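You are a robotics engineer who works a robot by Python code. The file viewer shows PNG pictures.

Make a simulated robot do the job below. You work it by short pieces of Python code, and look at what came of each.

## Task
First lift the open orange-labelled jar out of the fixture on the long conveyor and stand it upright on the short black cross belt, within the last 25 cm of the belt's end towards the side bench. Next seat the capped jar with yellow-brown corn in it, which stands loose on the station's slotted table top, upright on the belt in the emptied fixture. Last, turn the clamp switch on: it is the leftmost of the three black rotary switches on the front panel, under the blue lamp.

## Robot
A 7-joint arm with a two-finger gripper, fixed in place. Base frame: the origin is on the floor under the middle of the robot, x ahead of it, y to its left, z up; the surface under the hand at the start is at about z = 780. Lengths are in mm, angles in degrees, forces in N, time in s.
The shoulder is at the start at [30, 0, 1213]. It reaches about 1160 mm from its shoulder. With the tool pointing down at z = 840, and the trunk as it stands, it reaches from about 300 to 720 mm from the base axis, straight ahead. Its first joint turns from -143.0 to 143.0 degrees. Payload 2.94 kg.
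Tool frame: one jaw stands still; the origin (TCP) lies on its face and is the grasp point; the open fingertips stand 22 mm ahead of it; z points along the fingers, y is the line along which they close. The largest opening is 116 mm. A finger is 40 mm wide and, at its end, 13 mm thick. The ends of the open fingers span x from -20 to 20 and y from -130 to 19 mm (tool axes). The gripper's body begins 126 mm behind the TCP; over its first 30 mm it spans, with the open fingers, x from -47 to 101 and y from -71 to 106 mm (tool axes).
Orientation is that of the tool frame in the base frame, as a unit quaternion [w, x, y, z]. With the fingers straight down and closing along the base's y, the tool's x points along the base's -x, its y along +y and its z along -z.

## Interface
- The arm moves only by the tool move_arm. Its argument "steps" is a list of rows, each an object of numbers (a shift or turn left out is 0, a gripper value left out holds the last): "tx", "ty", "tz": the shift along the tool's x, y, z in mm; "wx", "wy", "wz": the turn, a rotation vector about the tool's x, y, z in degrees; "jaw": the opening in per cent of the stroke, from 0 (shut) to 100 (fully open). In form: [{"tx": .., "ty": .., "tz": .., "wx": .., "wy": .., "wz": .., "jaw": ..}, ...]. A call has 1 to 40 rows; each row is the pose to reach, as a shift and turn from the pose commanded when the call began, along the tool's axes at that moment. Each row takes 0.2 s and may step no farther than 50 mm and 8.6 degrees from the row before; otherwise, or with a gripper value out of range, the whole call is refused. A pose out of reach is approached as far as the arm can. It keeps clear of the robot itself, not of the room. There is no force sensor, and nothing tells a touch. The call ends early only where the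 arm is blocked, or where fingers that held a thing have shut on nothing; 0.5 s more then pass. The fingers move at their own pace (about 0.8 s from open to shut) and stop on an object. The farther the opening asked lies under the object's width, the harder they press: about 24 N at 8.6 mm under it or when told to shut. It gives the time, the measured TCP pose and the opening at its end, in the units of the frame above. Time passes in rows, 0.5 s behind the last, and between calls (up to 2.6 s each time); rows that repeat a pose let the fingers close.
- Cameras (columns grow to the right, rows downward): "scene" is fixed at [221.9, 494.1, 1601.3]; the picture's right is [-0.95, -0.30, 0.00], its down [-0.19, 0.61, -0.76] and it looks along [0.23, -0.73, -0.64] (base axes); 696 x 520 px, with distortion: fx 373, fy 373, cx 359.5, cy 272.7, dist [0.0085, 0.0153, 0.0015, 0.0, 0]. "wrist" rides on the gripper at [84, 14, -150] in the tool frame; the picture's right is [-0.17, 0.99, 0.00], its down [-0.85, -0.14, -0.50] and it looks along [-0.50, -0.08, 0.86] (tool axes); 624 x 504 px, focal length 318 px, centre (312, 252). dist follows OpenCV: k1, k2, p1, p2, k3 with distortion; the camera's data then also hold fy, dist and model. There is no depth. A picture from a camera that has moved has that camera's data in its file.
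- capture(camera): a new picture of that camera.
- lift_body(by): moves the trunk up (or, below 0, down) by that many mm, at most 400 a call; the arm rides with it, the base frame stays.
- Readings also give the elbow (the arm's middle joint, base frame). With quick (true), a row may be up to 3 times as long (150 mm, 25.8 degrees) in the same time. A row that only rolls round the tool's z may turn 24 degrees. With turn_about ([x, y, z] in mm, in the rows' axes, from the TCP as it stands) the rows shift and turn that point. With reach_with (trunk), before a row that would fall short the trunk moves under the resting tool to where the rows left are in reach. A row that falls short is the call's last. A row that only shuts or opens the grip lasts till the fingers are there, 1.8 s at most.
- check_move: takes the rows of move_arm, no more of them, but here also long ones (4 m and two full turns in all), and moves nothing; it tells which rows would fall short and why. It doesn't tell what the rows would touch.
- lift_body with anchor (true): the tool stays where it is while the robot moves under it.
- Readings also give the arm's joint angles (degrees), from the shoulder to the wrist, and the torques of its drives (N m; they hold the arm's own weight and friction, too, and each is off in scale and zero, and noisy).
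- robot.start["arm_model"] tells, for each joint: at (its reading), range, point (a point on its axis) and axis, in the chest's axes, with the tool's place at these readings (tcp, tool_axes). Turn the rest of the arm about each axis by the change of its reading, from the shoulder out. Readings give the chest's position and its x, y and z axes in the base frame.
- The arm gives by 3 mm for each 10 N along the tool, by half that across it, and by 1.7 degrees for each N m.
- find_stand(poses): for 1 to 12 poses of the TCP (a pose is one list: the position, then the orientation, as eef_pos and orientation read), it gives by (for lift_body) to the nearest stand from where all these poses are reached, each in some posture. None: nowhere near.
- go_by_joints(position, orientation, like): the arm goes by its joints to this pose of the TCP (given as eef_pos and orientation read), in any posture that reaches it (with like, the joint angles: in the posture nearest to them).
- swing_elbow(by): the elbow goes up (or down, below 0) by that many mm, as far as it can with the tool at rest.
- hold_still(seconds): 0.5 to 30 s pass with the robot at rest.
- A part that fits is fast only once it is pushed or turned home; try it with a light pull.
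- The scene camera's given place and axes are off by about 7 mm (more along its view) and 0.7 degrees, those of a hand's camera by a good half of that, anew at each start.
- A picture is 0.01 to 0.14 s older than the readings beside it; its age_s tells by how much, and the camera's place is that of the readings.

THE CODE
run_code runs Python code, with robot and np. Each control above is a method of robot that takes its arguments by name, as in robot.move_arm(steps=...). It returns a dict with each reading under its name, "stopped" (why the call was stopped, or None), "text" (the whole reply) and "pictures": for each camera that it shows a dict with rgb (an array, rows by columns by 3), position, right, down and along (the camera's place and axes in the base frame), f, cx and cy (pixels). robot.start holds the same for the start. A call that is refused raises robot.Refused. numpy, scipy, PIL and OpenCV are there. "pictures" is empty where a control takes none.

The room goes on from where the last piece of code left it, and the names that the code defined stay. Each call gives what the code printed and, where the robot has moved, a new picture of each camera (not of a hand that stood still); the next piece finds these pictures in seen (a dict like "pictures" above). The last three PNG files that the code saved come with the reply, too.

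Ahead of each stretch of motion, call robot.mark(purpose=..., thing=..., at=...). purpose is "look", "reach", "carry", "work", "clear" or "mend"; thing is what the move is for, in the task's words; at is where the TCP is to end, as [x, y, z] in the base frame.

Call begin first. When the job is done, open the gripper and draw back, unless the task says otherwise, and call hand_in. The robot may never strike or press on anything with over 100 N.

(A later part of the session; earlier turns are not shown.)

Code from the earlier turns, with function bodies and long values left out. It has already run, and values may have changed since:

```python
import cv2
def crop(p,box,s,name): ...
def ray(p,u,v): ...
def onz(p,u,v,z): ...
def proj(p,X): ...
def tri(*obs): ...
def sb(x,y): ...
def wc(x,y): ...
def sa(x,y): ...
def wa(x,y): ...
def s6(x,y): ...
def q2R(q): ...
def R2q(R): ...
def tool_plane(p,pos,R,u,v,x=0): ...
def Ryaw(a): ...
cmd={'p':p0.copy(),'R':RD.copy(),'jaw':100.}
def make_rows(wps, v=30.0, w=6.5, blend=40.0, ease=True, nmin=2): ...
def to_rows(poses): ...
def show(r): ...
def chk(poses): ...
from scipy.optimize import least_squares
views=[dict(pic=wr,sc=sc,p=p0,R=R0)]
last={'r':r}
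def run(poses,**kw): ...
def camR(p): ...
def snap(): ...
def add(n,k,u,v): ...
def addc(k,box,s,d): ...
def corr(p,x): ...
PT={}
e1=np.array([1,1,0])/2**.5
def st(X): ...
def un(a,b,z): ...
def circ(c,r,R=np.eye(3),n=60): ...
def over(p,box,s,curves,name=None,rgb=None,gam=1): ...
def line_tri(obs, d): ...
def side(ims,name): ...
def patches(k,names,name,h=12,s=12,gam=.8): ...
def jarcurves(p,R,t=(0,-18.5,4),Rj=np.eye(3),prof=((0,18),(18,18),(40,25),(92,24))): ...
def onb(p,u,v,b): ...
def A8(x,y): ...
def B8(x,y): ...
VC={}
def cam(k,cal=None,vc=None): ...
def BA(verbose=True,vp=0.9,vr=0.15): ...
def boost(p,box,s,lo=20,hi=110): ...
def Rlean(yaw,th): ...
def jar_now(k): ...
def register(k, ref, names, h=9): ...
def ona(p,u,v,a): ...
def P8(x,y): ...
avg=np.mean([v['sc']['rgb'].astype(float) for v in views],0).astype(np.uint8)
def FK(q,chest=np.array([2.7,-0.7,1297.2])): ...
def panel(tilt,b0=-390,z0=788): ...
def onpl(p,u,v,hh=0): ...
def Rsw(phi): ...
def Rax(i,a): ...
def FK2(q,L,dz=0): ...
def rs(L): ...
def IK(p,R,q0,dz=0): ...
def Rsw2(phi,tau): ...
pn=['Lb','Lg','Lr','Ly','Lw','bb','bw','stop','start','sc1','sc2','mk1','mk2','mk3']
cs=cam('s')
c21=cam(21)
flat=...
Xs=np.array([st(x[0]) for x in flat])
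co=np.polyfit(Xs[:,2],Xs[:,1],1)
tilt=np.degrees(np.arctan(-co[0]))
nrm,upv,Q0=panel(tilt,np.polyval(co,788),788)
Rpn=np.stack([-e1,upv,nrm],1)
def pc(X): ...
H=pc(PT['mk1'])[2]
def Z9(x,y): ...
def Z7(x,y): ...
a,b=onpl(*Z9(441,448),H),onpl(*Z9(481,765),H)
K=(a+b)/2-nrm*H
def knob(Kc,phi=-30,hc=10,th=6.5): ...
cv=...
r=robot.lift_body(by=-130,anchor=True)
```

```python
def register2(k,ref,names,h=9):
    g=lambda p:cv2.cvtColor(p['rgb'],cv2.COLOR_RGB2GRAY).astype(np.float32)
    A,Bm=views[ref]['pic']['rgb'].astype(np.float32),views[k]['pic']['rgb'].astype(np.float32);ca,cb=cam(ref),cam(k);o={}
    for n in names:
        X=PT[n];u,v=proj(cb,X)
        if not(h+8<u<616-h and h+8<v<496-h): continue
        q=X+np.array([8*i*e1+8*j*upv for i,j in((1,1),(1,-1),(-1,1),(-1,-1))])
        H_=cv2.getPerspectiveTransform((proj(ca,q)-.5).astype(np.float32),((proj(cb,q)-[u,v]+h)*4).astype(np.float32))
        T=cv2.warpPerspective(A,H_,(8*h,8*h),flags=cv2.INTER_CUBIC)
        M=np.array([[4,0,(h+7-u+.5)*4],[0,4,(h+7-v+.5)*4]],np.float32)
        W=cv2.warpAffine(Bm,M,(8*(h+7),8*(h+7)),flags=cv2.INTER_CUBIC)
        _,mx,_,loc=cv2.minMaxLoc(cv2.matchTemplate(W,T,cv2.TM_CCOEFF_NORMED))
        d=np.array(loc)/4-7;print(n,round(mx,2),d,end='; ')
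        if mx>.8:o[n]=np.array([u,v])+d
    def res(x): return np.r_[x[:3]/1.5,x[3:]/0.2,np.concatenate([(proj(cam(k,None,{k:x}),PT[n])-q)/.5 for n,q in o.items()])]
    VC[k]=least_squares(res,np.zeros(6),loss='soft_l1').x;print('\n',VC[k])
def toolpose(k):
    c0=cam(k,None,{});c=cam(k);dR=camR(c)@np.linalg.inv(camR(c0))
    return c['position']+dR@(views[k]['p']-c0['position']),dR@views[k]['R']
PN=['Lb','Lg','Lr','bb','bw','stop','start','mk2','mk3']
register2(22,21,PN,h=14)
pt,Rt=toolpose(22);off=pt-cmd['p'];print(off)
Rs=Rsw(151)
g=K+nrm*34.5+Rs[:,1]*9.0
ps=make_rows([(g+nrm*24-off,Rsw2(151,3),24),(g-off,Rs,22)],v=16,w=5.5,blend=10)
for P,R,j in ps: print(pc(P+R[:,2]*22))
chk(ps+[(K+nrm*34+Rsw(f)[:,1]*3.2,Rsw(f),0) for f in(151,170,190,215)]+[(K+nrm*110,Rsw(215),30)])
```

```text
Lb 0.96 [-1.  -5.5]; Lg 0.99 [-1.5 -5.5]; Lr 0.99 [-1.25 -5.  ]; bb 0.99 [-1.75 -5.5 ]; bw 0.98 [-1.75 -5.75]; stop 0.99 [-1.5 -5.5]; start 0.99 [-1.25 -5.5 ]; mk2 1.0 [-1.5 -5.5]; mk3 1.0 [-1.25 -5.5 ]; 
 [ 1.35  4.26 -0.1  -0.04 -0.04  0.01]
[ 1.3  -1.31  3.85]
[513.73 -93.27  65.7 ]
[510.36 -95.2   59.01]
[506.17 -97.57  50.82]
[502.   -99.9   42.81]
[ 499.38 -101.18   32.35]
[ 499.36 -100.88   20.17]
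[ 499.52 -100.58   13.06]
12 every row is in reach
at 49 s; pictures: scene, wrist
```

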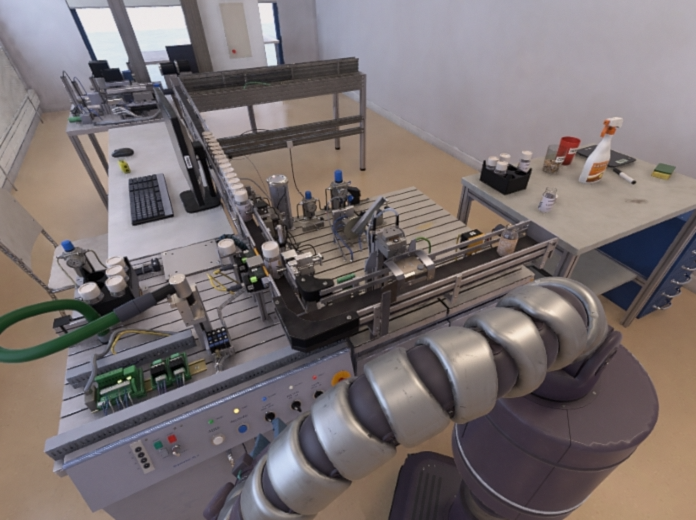

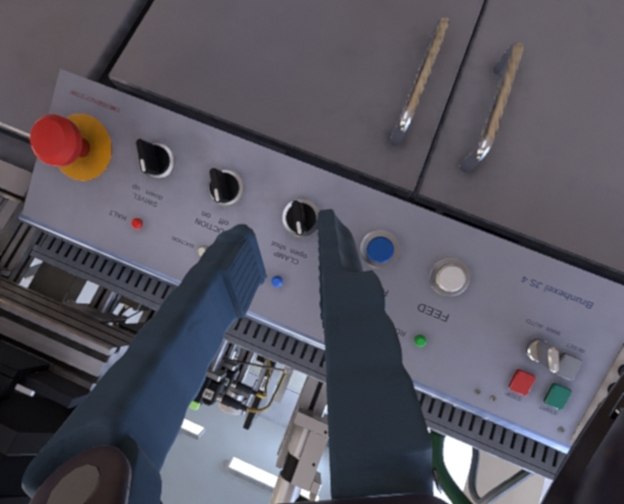

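```python
off=np.array([0.2,-2,2.8])
g=K+nrm*50+Rs[:,1]*9.0
ps=make_rows([(g-off,Rs,22)],v=16,w=5.5,blend=10)
robot.mark(purpose="reach",thing="clamp switch",at=[round(float(x)) for x in g])
r=run(ps)
V=snap();k=len(views)-1
register2(k,21,['Lb','Lg','Lr','bb','bw','stop','start'],h=16)
pt,Rt=toolpose(k);print('tcp',pc(pt),'knob top in tool',Rt.T@(K+nrm*H-pt),pt-cmd['p'])
over(cam(k),(220,150,400,330),7,knob(K,-29,7),'a.png',gam=.6)
```

```text
{'stopped': None, 'clock': 50.2, 'eef_pos': [570.0, 136.5, 711.8], 'orientation': [0.469, 0.11, 0.801, -0.354], 'width': 25.3, 'joint angles': [-58.4, 32.9, 6.0, 17.8, 95.0, -23.6, -40.1], 'joint torques': [0.87, -18.35, 0.92, 0.77, -0.58, -1.17, -0.1], 'elbow': [304.9, 343.2, 1026.5], 'trunk travel left (down, up)': [-204.0, 286.0]}
err [-1.65 -0.07  2.76] [-0.18  0.13  0.21]
view 23 tcp from cam [571.2  135.29 713.04] err [-0.45 -1.28  4.  ] [-0.27  0.24  0.03]
Lb 0.4 [0.5  0.25]; Lg 0.94 [-1.    0.25]; Lr 0.94 [-1.25  0.25]; bb 0.65 [-1.25 -1.5 ]; bw 0.79 [-1.75  2.  ]; stop 0.92 [-1.25  0.  ]; start 0.62 [-3.    1.75]; 
 [ 0.47 -0.18 -0.06  0.    0.08  0.  ]
tcp [500.17 -95.93  51.26] knob top in tool [ 0.75 -9.36 28.48] [-0.09 -0.78  3.59]
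at 50 s; pictures: scene, wrist, a.png
```

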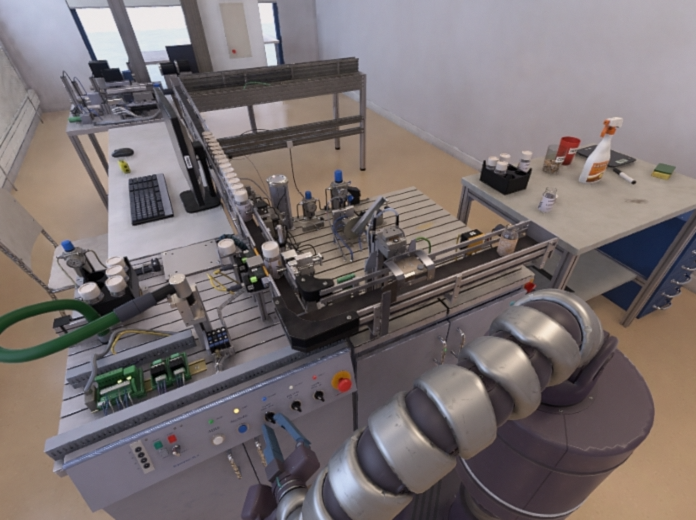

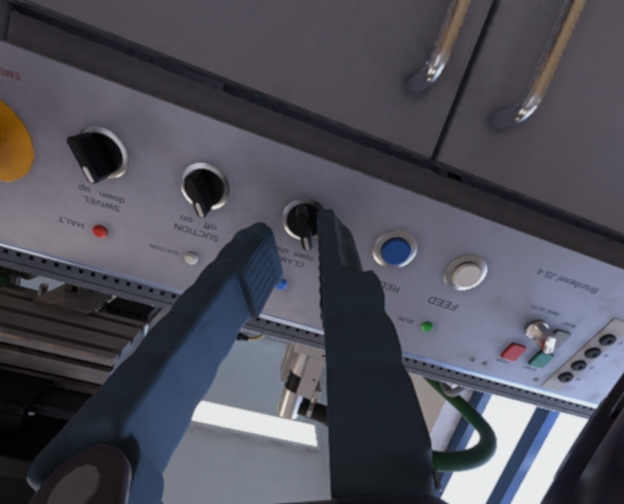

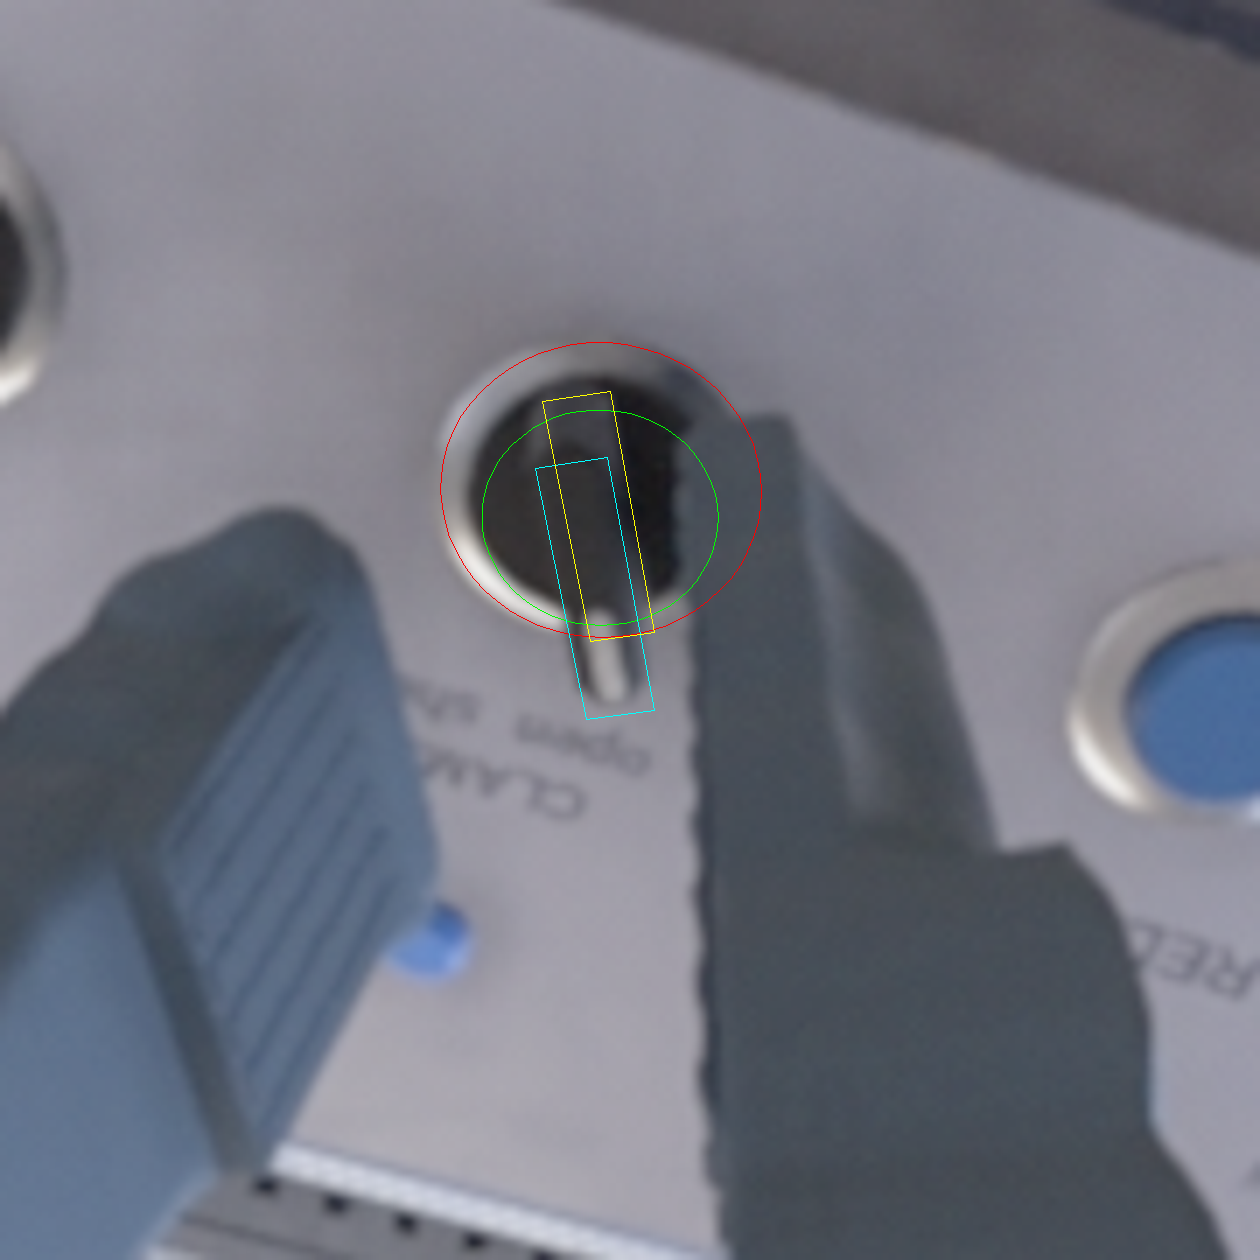

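```python
addc(23,(220,150),7,dict(mk1=(606,657),Lb=(431,940),bb=(1228,708)))
for n in('Lg','Lr','stop'): add(n,23,*proj(cam(23),PT[n]))
BA(['mk1','Lb','bb'])
c21=cam(21);H=pc(PT['mk1'])[2];a,b=onpl(*Z9(441,448),H),onpl(*Z9(481,765),H);K=(a+b)/2-nrm*H
pt,Rt=toolpose(23);kt=Rt.T@(K+nrm*H-pt);print(H,pc(K),kt)
assert abs(kt[0])<3.5 and -11.5<kt[1]<-7.5 and 25<kt[2]<32
s0=cmd['p'].copy();dx,dy,dz=kt[0],kt[1]+3.4,kt[2]-11.0
tp=lambda x,y,z:s0+Rs@np.array([x,y,z])
robot.mark(purpose="reach",thing="clamp switch",at=[round(float(x)) for x in tp(dx,dy,dz)+off])
r=run([(tp(dx*.5,dy*.2,dz*.4),Rs,20),(tp(dx,dy*.5,dz*.85),Rs,17),(tp(dx,dy,dz),Rs,13),(tp(dx,dy,dz),Rs,0)])
V=snap();k=len(views)-1
register2(k,23,['Lg','Lr','bb','bw','stop','start','Lw'],h=14)
pt,Rt=toolpose(k);print('tcp',pc(pt),'knob top in tool',Rt.T@(K+nrm*H-pt),pt-cmd['p'])
over(cam(k),(220,150,400,330),7,knob(K,-29,7),'a.png',gam=.6)
over(cs,(225,385,325,470),10,[],'b.png',rgb=V['sc']['rgb'],gam=.7)
```

```text
{'w': array([-4.54, -1.89, -4.42,  0.56, -0.33,  0.02]), 's': array([ 0.32, -0.18, -3.54, -0.08, -0.44,  0.2 ])} sd [0.63 1.08 1.   0.14 0.13 0.12 2.47 2.94 2.05 0.15 0.13 0.09] cost 75.54101525744838
{0: array([ 0.3 ,  0.41,  0.29, -0.03, -0.05,  0.03]), 1: array([0.02, 0.28, 0.26, 0.14, 0.07, 0.05]), 2: array([-0.05, -0.72, -0.49,  0.17,  0.06, -0.07]), 7: array([ 0.21,  0.28,  0.49, -0.02,  0.02, -0.04]), 6: array([-0.12, -0.27,  0.21,  0.06,  0.02, -0.06]), 8: array([ 0.12, -0.22,  0.1 ,  0.06,  0.03, -0.01]), 9: array([ 0.13,  0.51, -0.2 , -0.15,  0.03, -0.01]), 10: array([ 0.27,  0.09,  0.03, -0.01,  0.03,  0.  ]), 13: array([ 0.74, -0.98, -1.04, -0.05, -0.06,  0.12]), 14: array([-0.38, -1.28, -1.19,  0.24, -0.05, -0.1 ]), 15: array([-1.01,  0.4 ,  0.11,  0.37, -0.03, -0.24]), 16: array([-0.51,  0.91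, -0.43,  0.27,  0.02, -0.1 ]), 18: array([ 0.87, -0.7 ,  0.12,  0.11,  0.  ,  0.05]), 19: array([-0.56,  0.15,  0.02, -0.05, -0.05,  0.07]), 21: array([ 0.19,  0.78, -0.12, -0.14,  0.01, -0.13]), 22: array([ 1.35,  4.26, -0.1 , -0.04, -0.04,  0.01]), 23: array([ 0.39,  0.  , -0.18,  0.01,  0.04,  0.02])}
Lb [612.22  81.89 755.95] [ 490.81 -375.    755.95] [1.  1.1 1.1] [(21, 0.3), (19, 0.2), (18, 0.3), ('s', 0.1), (23, 0.7)]
bb [647.18 145.7  701.41] [ 560.65 -354.6   701.41] [1.1 1.  1.1] [(21, 0.0), (19, 0.4), ('s', 0.3), (23, 0.5)]
mk1 [589.59 110.05 713.59] [ 494.72 -339.08  713.59] [1.  1.1 1.1] [('s', 0.2), (21, 0.1), (23, 0.1)]
22.127528263265347 [491.37 -91.8    0.  ] [ 0.74 -9.47 29.31]
{'stopped': None, 'clock': 51.7, 'eef_pos': [578.7, 117.5, 707.4], 'orientation': [0.471, 0.11, 0.8, -0.354], 'width': 0.1, 'joint angles': [-57.0, 33.0, 6.6, 18.1, 91.7, -23.4, -38.0], 'joint torques': [1.68, -18.11, 1.95, 1.64, -0.05, -2.63, -0.16], 'elbow': [318.5, 332.7, 1024.7], 'trunk travel left (down, up)': [-204.0, 286.0]}
err [-1.75 -2.25  1.84] [-0.24 -0.11  0.27]
view 24 tcp from cam [578.64 118.46 708.76] err [-1.81 -1.29  3.2 ] [-0.33 -0.05  0.25]
Lg 0.99 [0.75 1.25]; Lr 0.99 [-1.5   1.25]; bb 0.99 [0.25 0.75]; bw 0.96 [0.5 1. ]; stop 0.99 [1.5  1.25]; start 0.86 [3.5  0.75]; Lw 0.95 [-0.75  1.25]; 
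 [ 0.7  -0.31  1.26  0.08 -0.12  0.12]
tcp [493.29 -94.23  32.27] knob top in tool [-1.15 -2.86 10.15] [-0.62 -1.97  2.81]
at 52 s; pictures: scene, wrist, a.png, b.png
```

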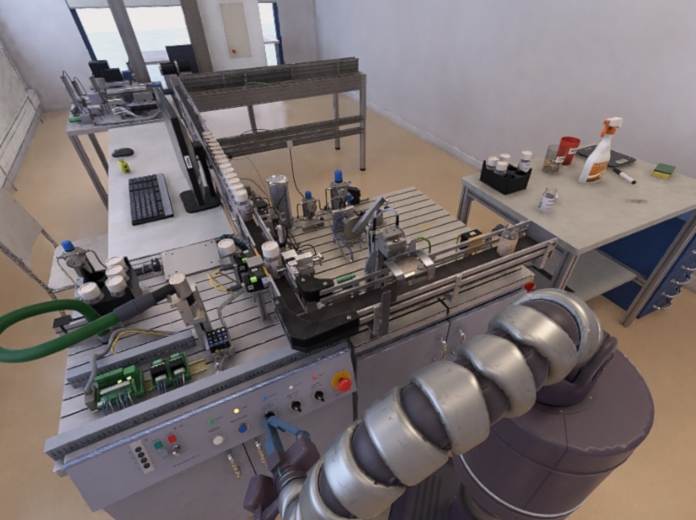

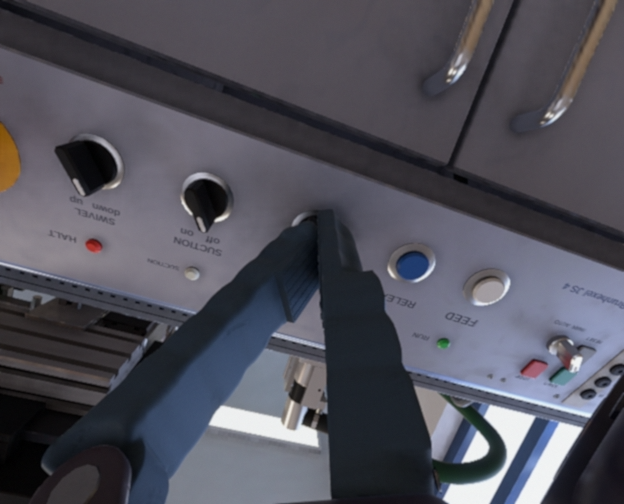

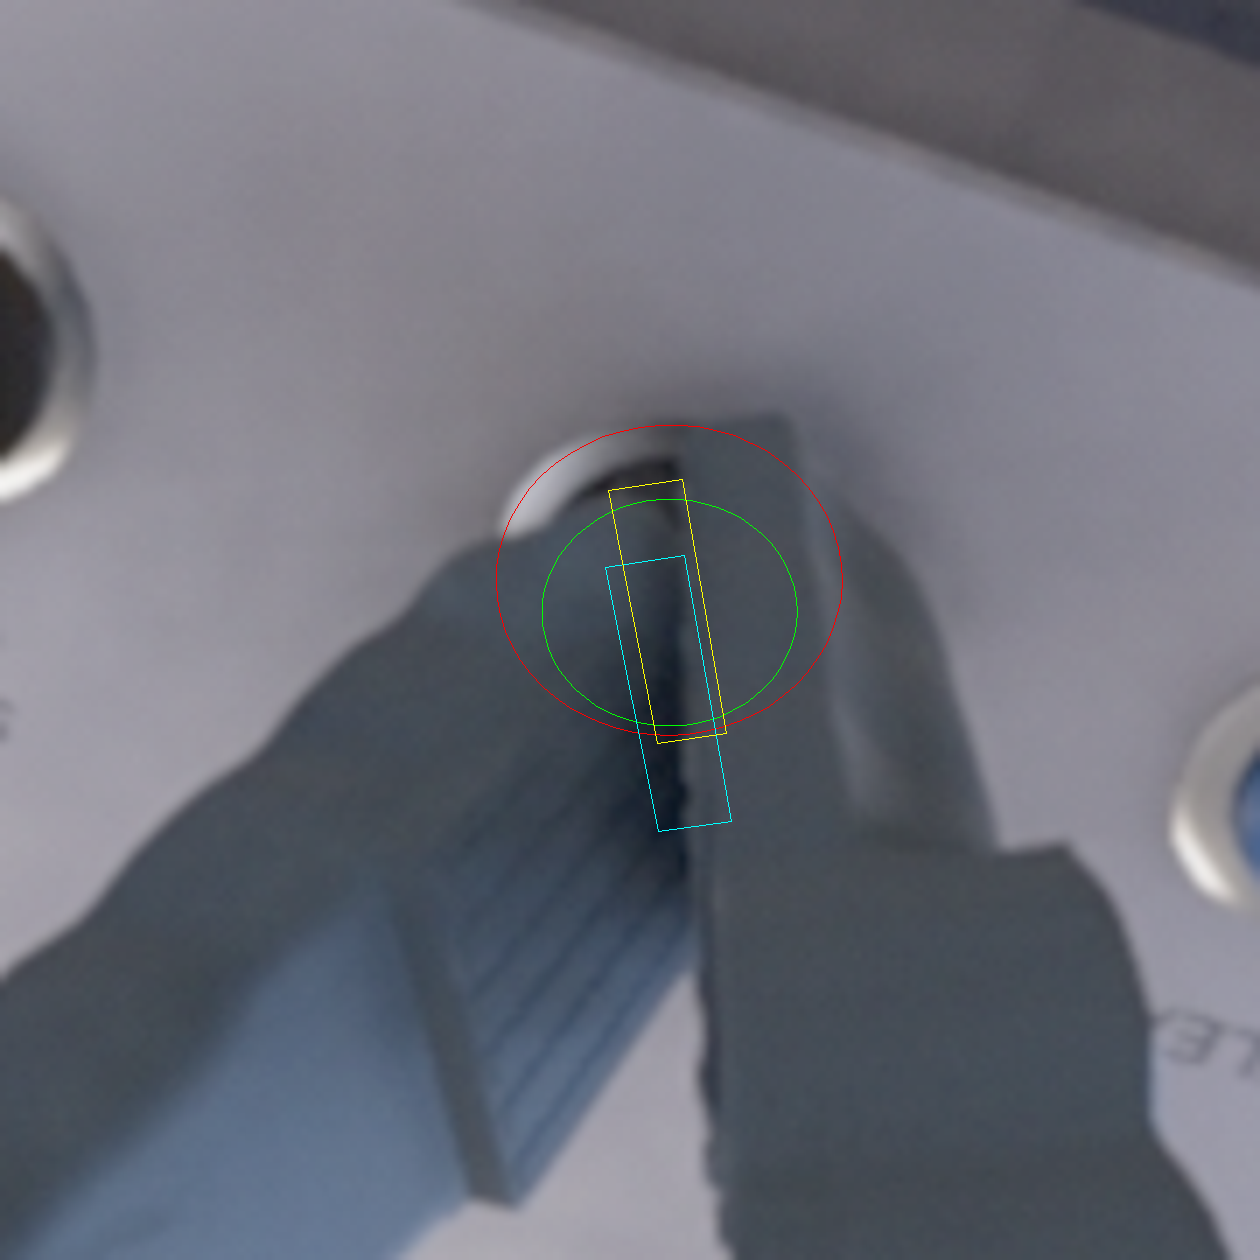

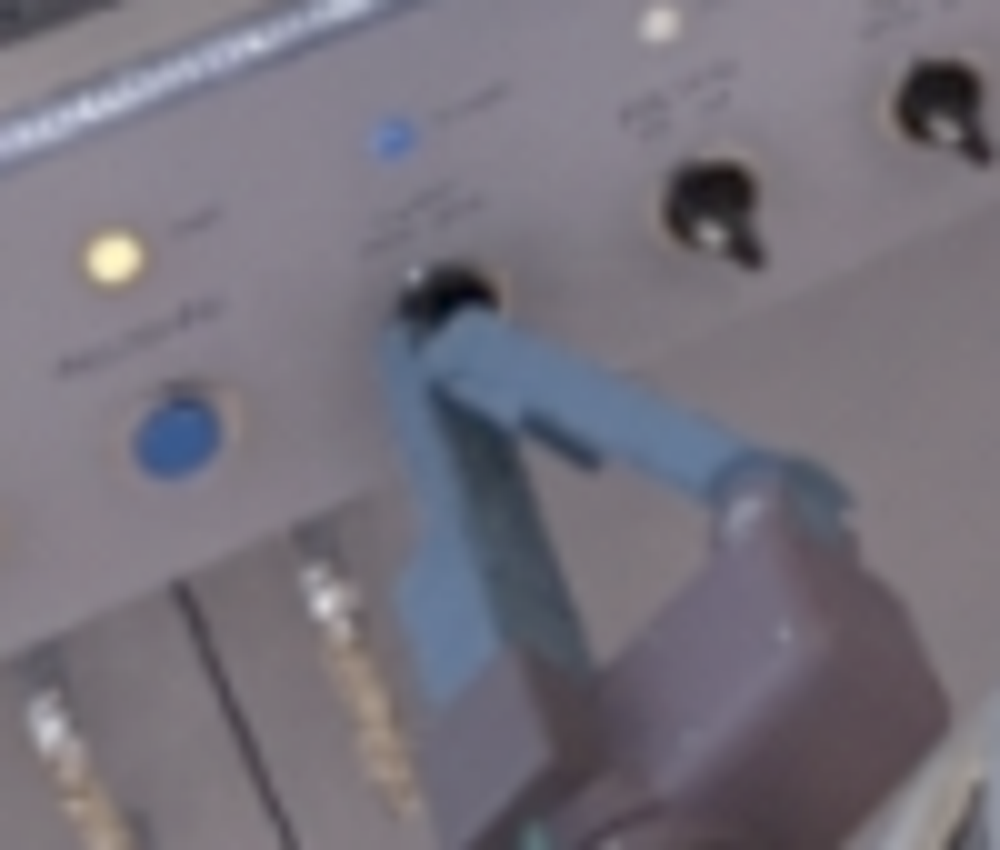

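```python
for kk,pts in((23,{'a':((125,850),18),'c':((250,1168),-18),'padtip near':((320,595),18),'padtip far':((437,860),-18),'end':((290,508),15),'groove near':((280,650),15)}),(24,{'a':((390,880),18),'c':((520,1205),-18),'end':((630,500),15),'far edge':((695,970),-18),'fix end':((700,420),15),'fix end20':((700,420),20)})):
    for n,((x,y),xx) in pts.items(): print(kk,n,tool_plane(cam(kk,None,{}),views[kk]['p'],views[kk]['R'],220+x/7,150+y/7,xx))
a_=np.mean([robot.capture(camera='wrist')['pictures']['wrist']['rgb'].astype(float) for i in range(6)],0)
pp=dict(cam(24));pp['rgb']=a_
side([boost(pp,(260,195,360,330),8,10,70),boost(cam(23),(225,190,345,325),8,10,80)],'a.png')
def tl(k,pts): 
    p,R=toolpose(k);return np.array([p+R@np.array(x) for x in pts])
side([over(cs,(250,400,310,455),14,[tl(kk,[(-20,0,22),(-20,0,-60)]),tl(kk,[(-20,0,0),(-20,-40,0)]),tl(kk,[(-20,0,22),(-20,-40,22)])],rgb=views[kk]['sc']['rgb'],gam=.7) for kk in(23,24)],'b.png')
```

```text
23 a [ 18.   -35.59 -33.82]
23 c [-18.   -38.51 -23.05]
23 padtip near [ 18.   -27.2   -0.03]
23 padtip far [-18.   -27.3   16.82]
23 end [ 15.   -34.    25.23]
23 groove near [ 15.   -30.8   -2.37]
24 a [ 18.   -17.31 -41.8 ]
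24 c [-18.   -17.05 -31.12]
24 end [15.   -3.6  15.59]
24 far edge [-18.    -3.77  -5.49]
24 fix end [15.    2.57 30.53]
24 fix end20 [20.    3.12 18.16]
at 52 s; pictures: a.png, b.png
```

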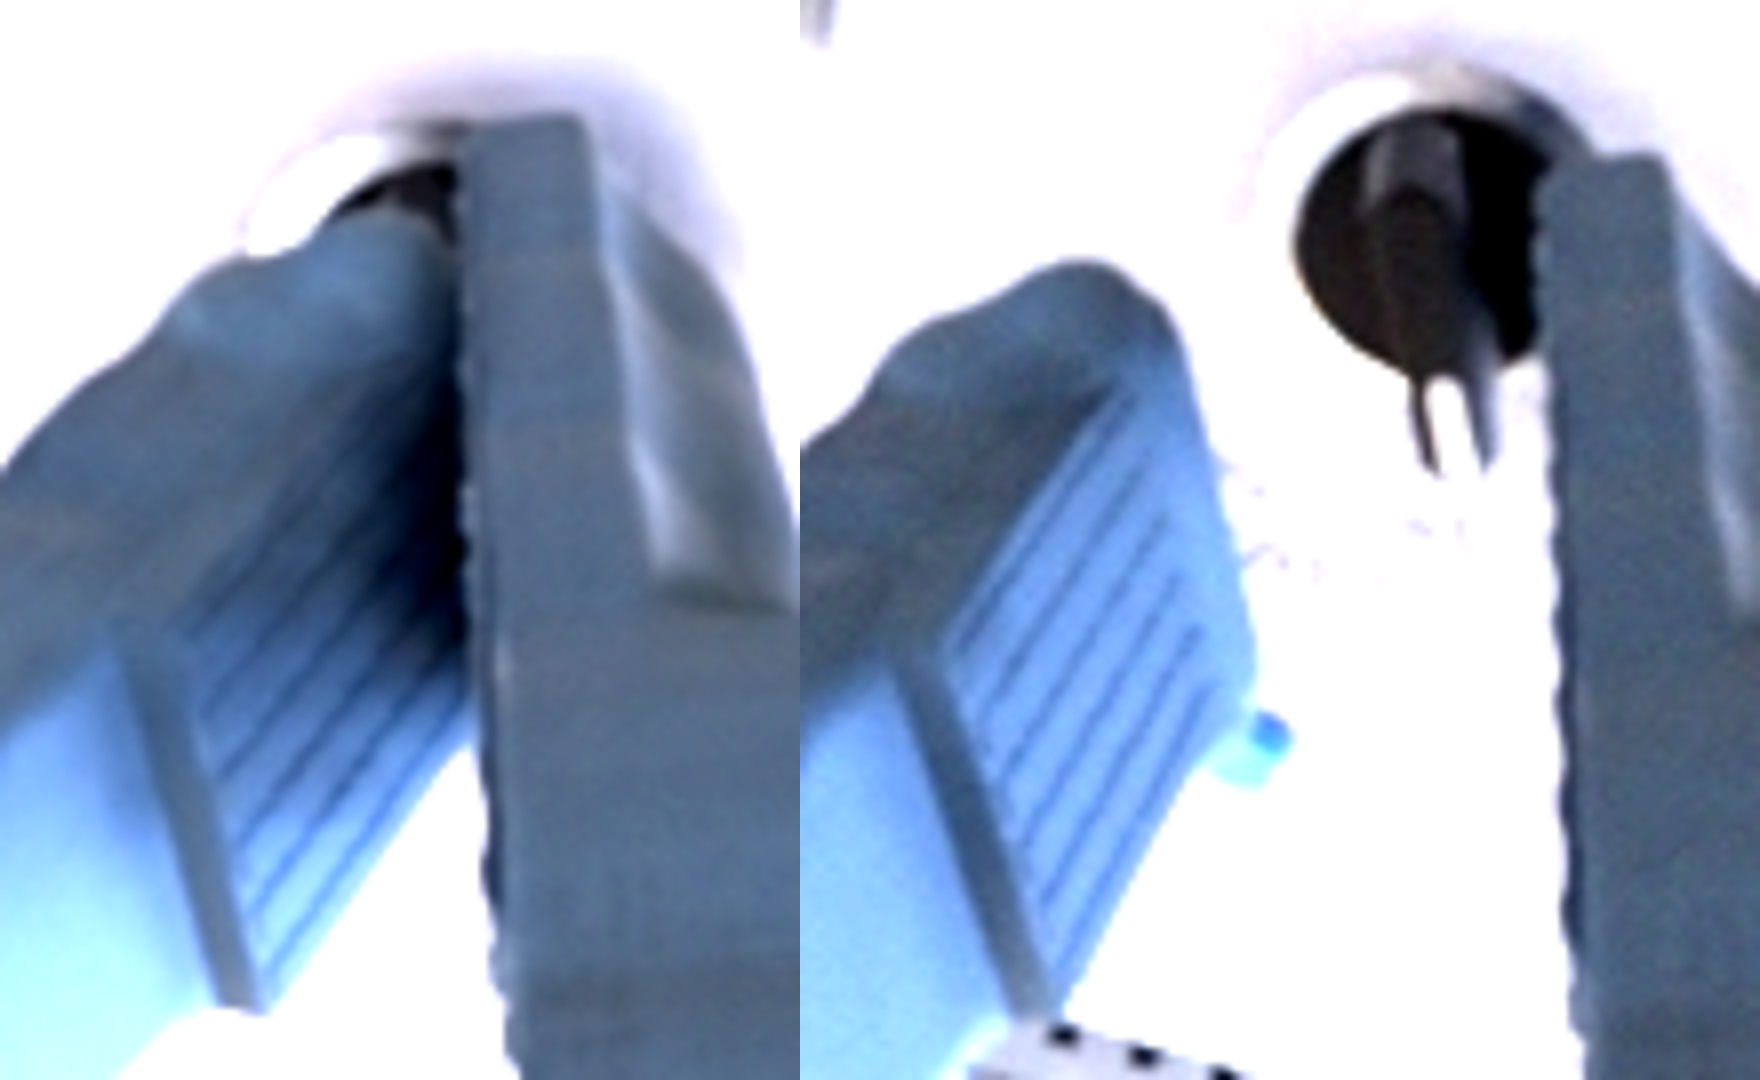

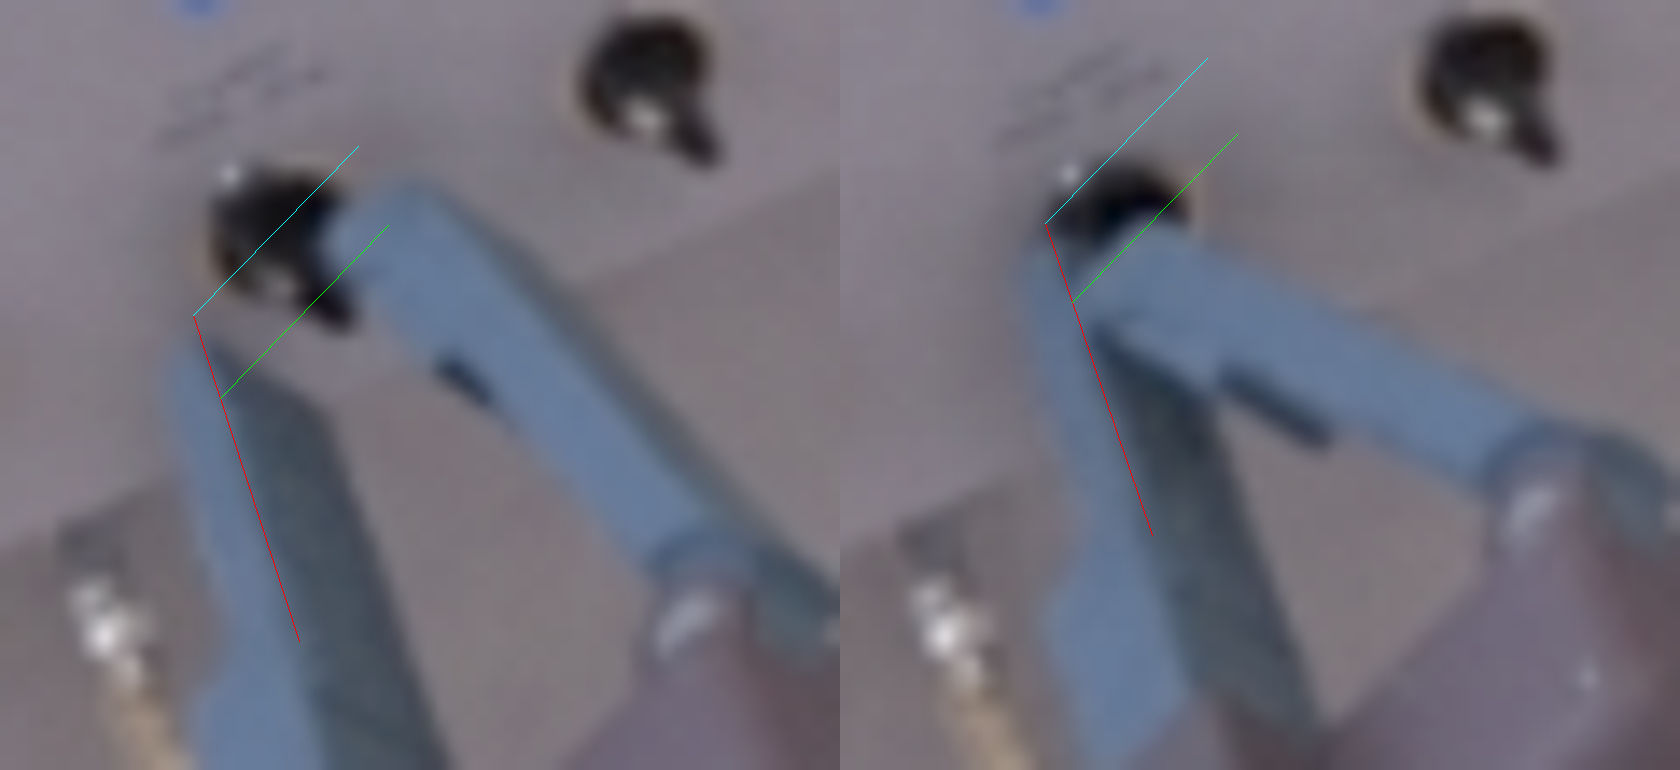

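```python
ax_t=np.array([-0.6,-3.1,0]);Ax=cmd['p']+Rs@ax_t
ps=[(Ax-Rsw(f)@ax_t,Rsw(f),0) for f in(155,163,171,179,187,195,203,209,213)]
robot.mark(purpose="work",thing="clamp switch",at=[round(float(x)) for x in ps[-1][0]+off])
r=run(ps)
V=snap();k=len(views)-1
over(cam(k),(170,120,450,400),4.5,[],'a.png',gam=.6)
side([over(cs,(225,385,325,470),8,[],rgb=views[i]['sc']['rgb'],gam=.8) for i in(24,k)],'b.png')
side([over(cs,(235,225,315,300),10,[],rgb=views[i]['sc']['rgb'],gam=.8) for i in(24,k)],'c.png')
```

```text
{'stopped': None, 'clock': 53.9, 'eef_pos': [582.8, 116.9, 710.2], 'orientation': [0.585, 0.506, 0.631, -0.061], 'width': 0.1, 'joint angles': [-67.9, 33.4, 14.6, 17.4, 88.6, -22.1, 21.0], 'joint torques': [2.85, -4.3, 4.09, 17.35, 2.23, 2.05, -0.05], 'elbow': [305.6, 334.3, 1019.7], 'trunk travel left (down, up)': [-204.0, 286.0]}
err [ 1.29 -2.5   1.58] [-0.2   0.1   0.39]
view 25 tcp from cam [581.85 117.6  710.41] err [ 0.33 -1.8   1.79] [-0.1   0.09  0.25]
at 54 s; pictures: scene, wrist, a.png, b.png, c.png
```

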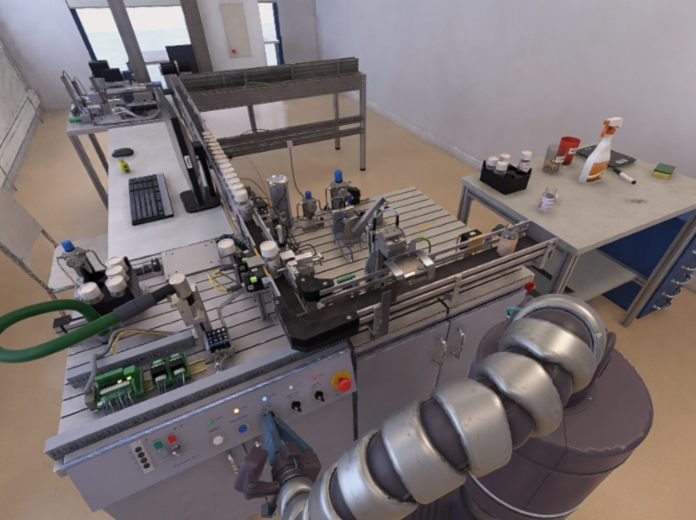

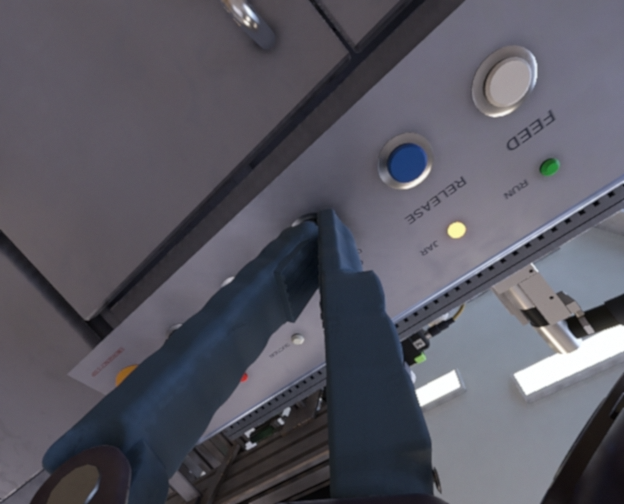

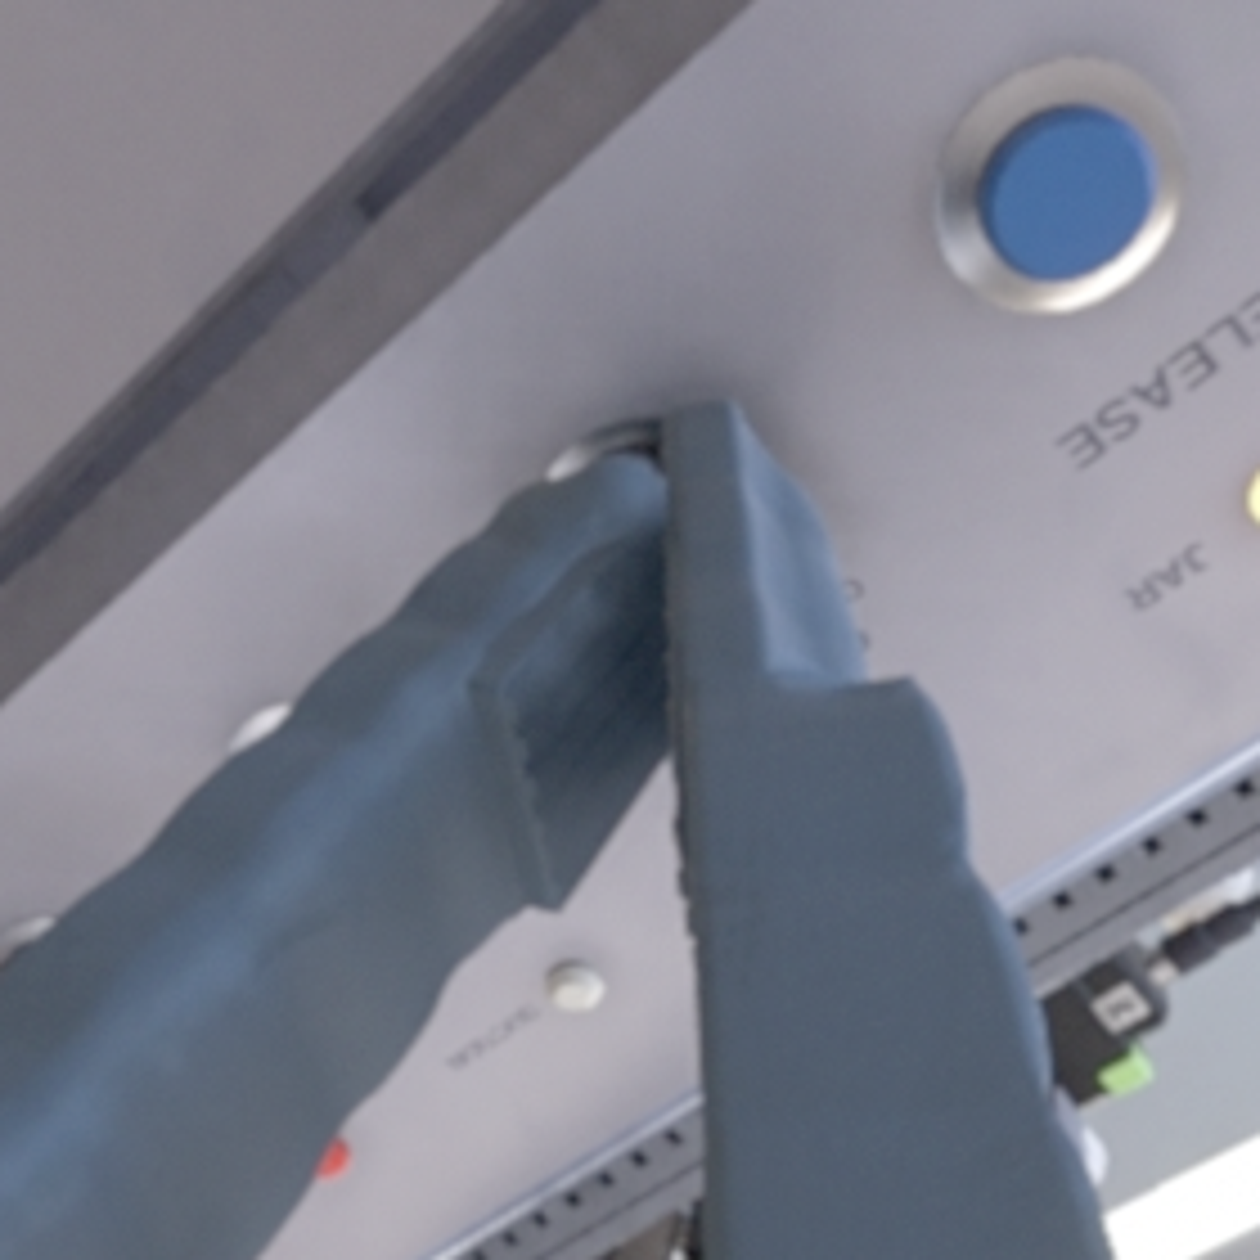

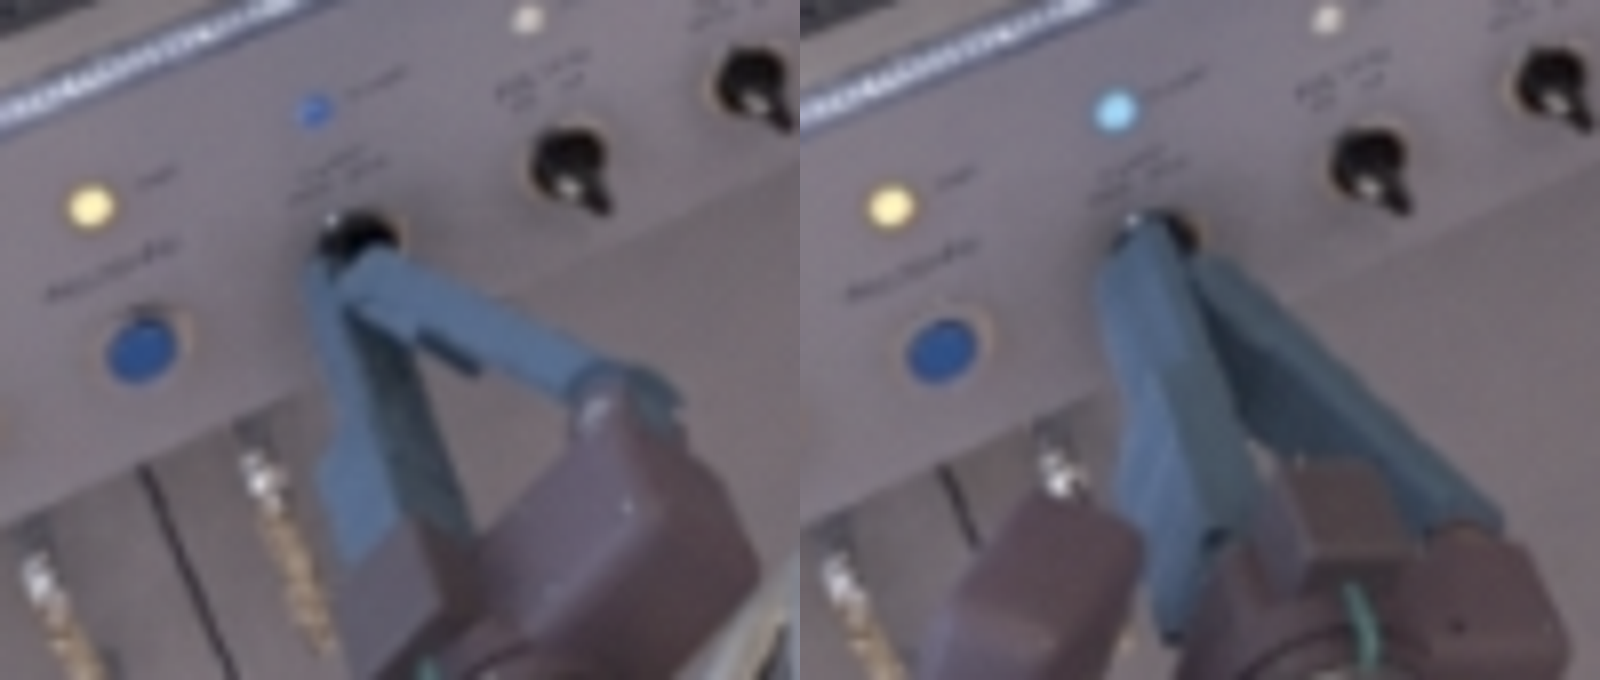

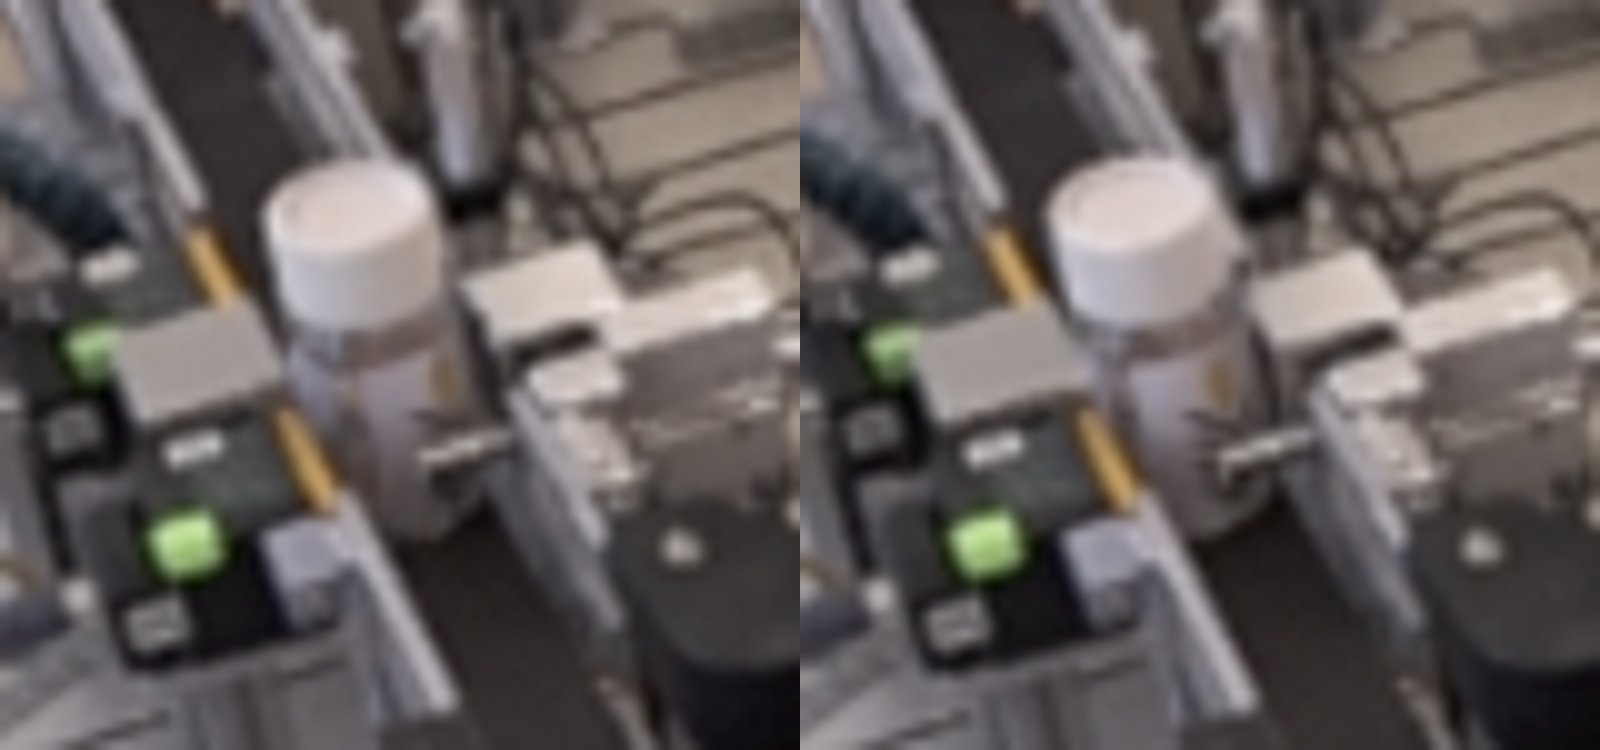

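```python
s0=cmd['p'].copy();Re=cmd['R']
ps=[(s0+nrm*d+Re[:,1]*y,Re,j) for d,y,j in((7,2,0),(24,3,18),(50,3,45),(76,3,72),(94,3,92),(100,3,100))]
robot.mark(purpose="clear",thing="clamp switch",at=[round(float(x)) for x in ps[-1][0]+off])
r=run(ps)
V=snap();k=len(views)-1
u,v=proj(cam(k),K);over(cam(k),(int(u)-130,int(v)-90,int(u)+130,int(v)+130),5,knob(K,30,7)[2:3],'a.png',gam=.6)
side([over(cs,(200,365,365,465),6,[],rgb=V['sc']['rgb'],gam=.8),over(cs,(235,225,315,300),8,[],rgb=V['sc']['rgb'],gam=.8)],'b.png')
side([over(cs,(440,110,690,290),3.5,[],rgb=views[i]['sc']['rgb']) for i in(18,k)],'c.png')
```

```text
{'stopped': None, 'clock': 55.5, 'eef_pos': [517.4, 187.4, 741.8], 'orientation': [0.585, 0.508, 0.63, -0.061], 'width': 116.2, 'joint angles': [-72.0, 31.2, 10.3, 18.6, 100.3, -24.2, 20.1], 'joint torques': [1.25, -17.94, 0.35, 0.66, -0.61, -1.18, -0.21], 'elbow': [248.4, 382.4, 1057.1], 'trunk travel left (down, up)': [-204.0, 286.0]}
err [ 0.99 -0.67  0.7 ] [-0.07  0.02  0.19]
view 26 tcp from cam [516.36 184.08 742.24] err [-0.05 -3.98  1.14] [-0.01  0.19 -0.05]
at 56 s; pictures: scene, wrist, a.png, b.png, c.png
```

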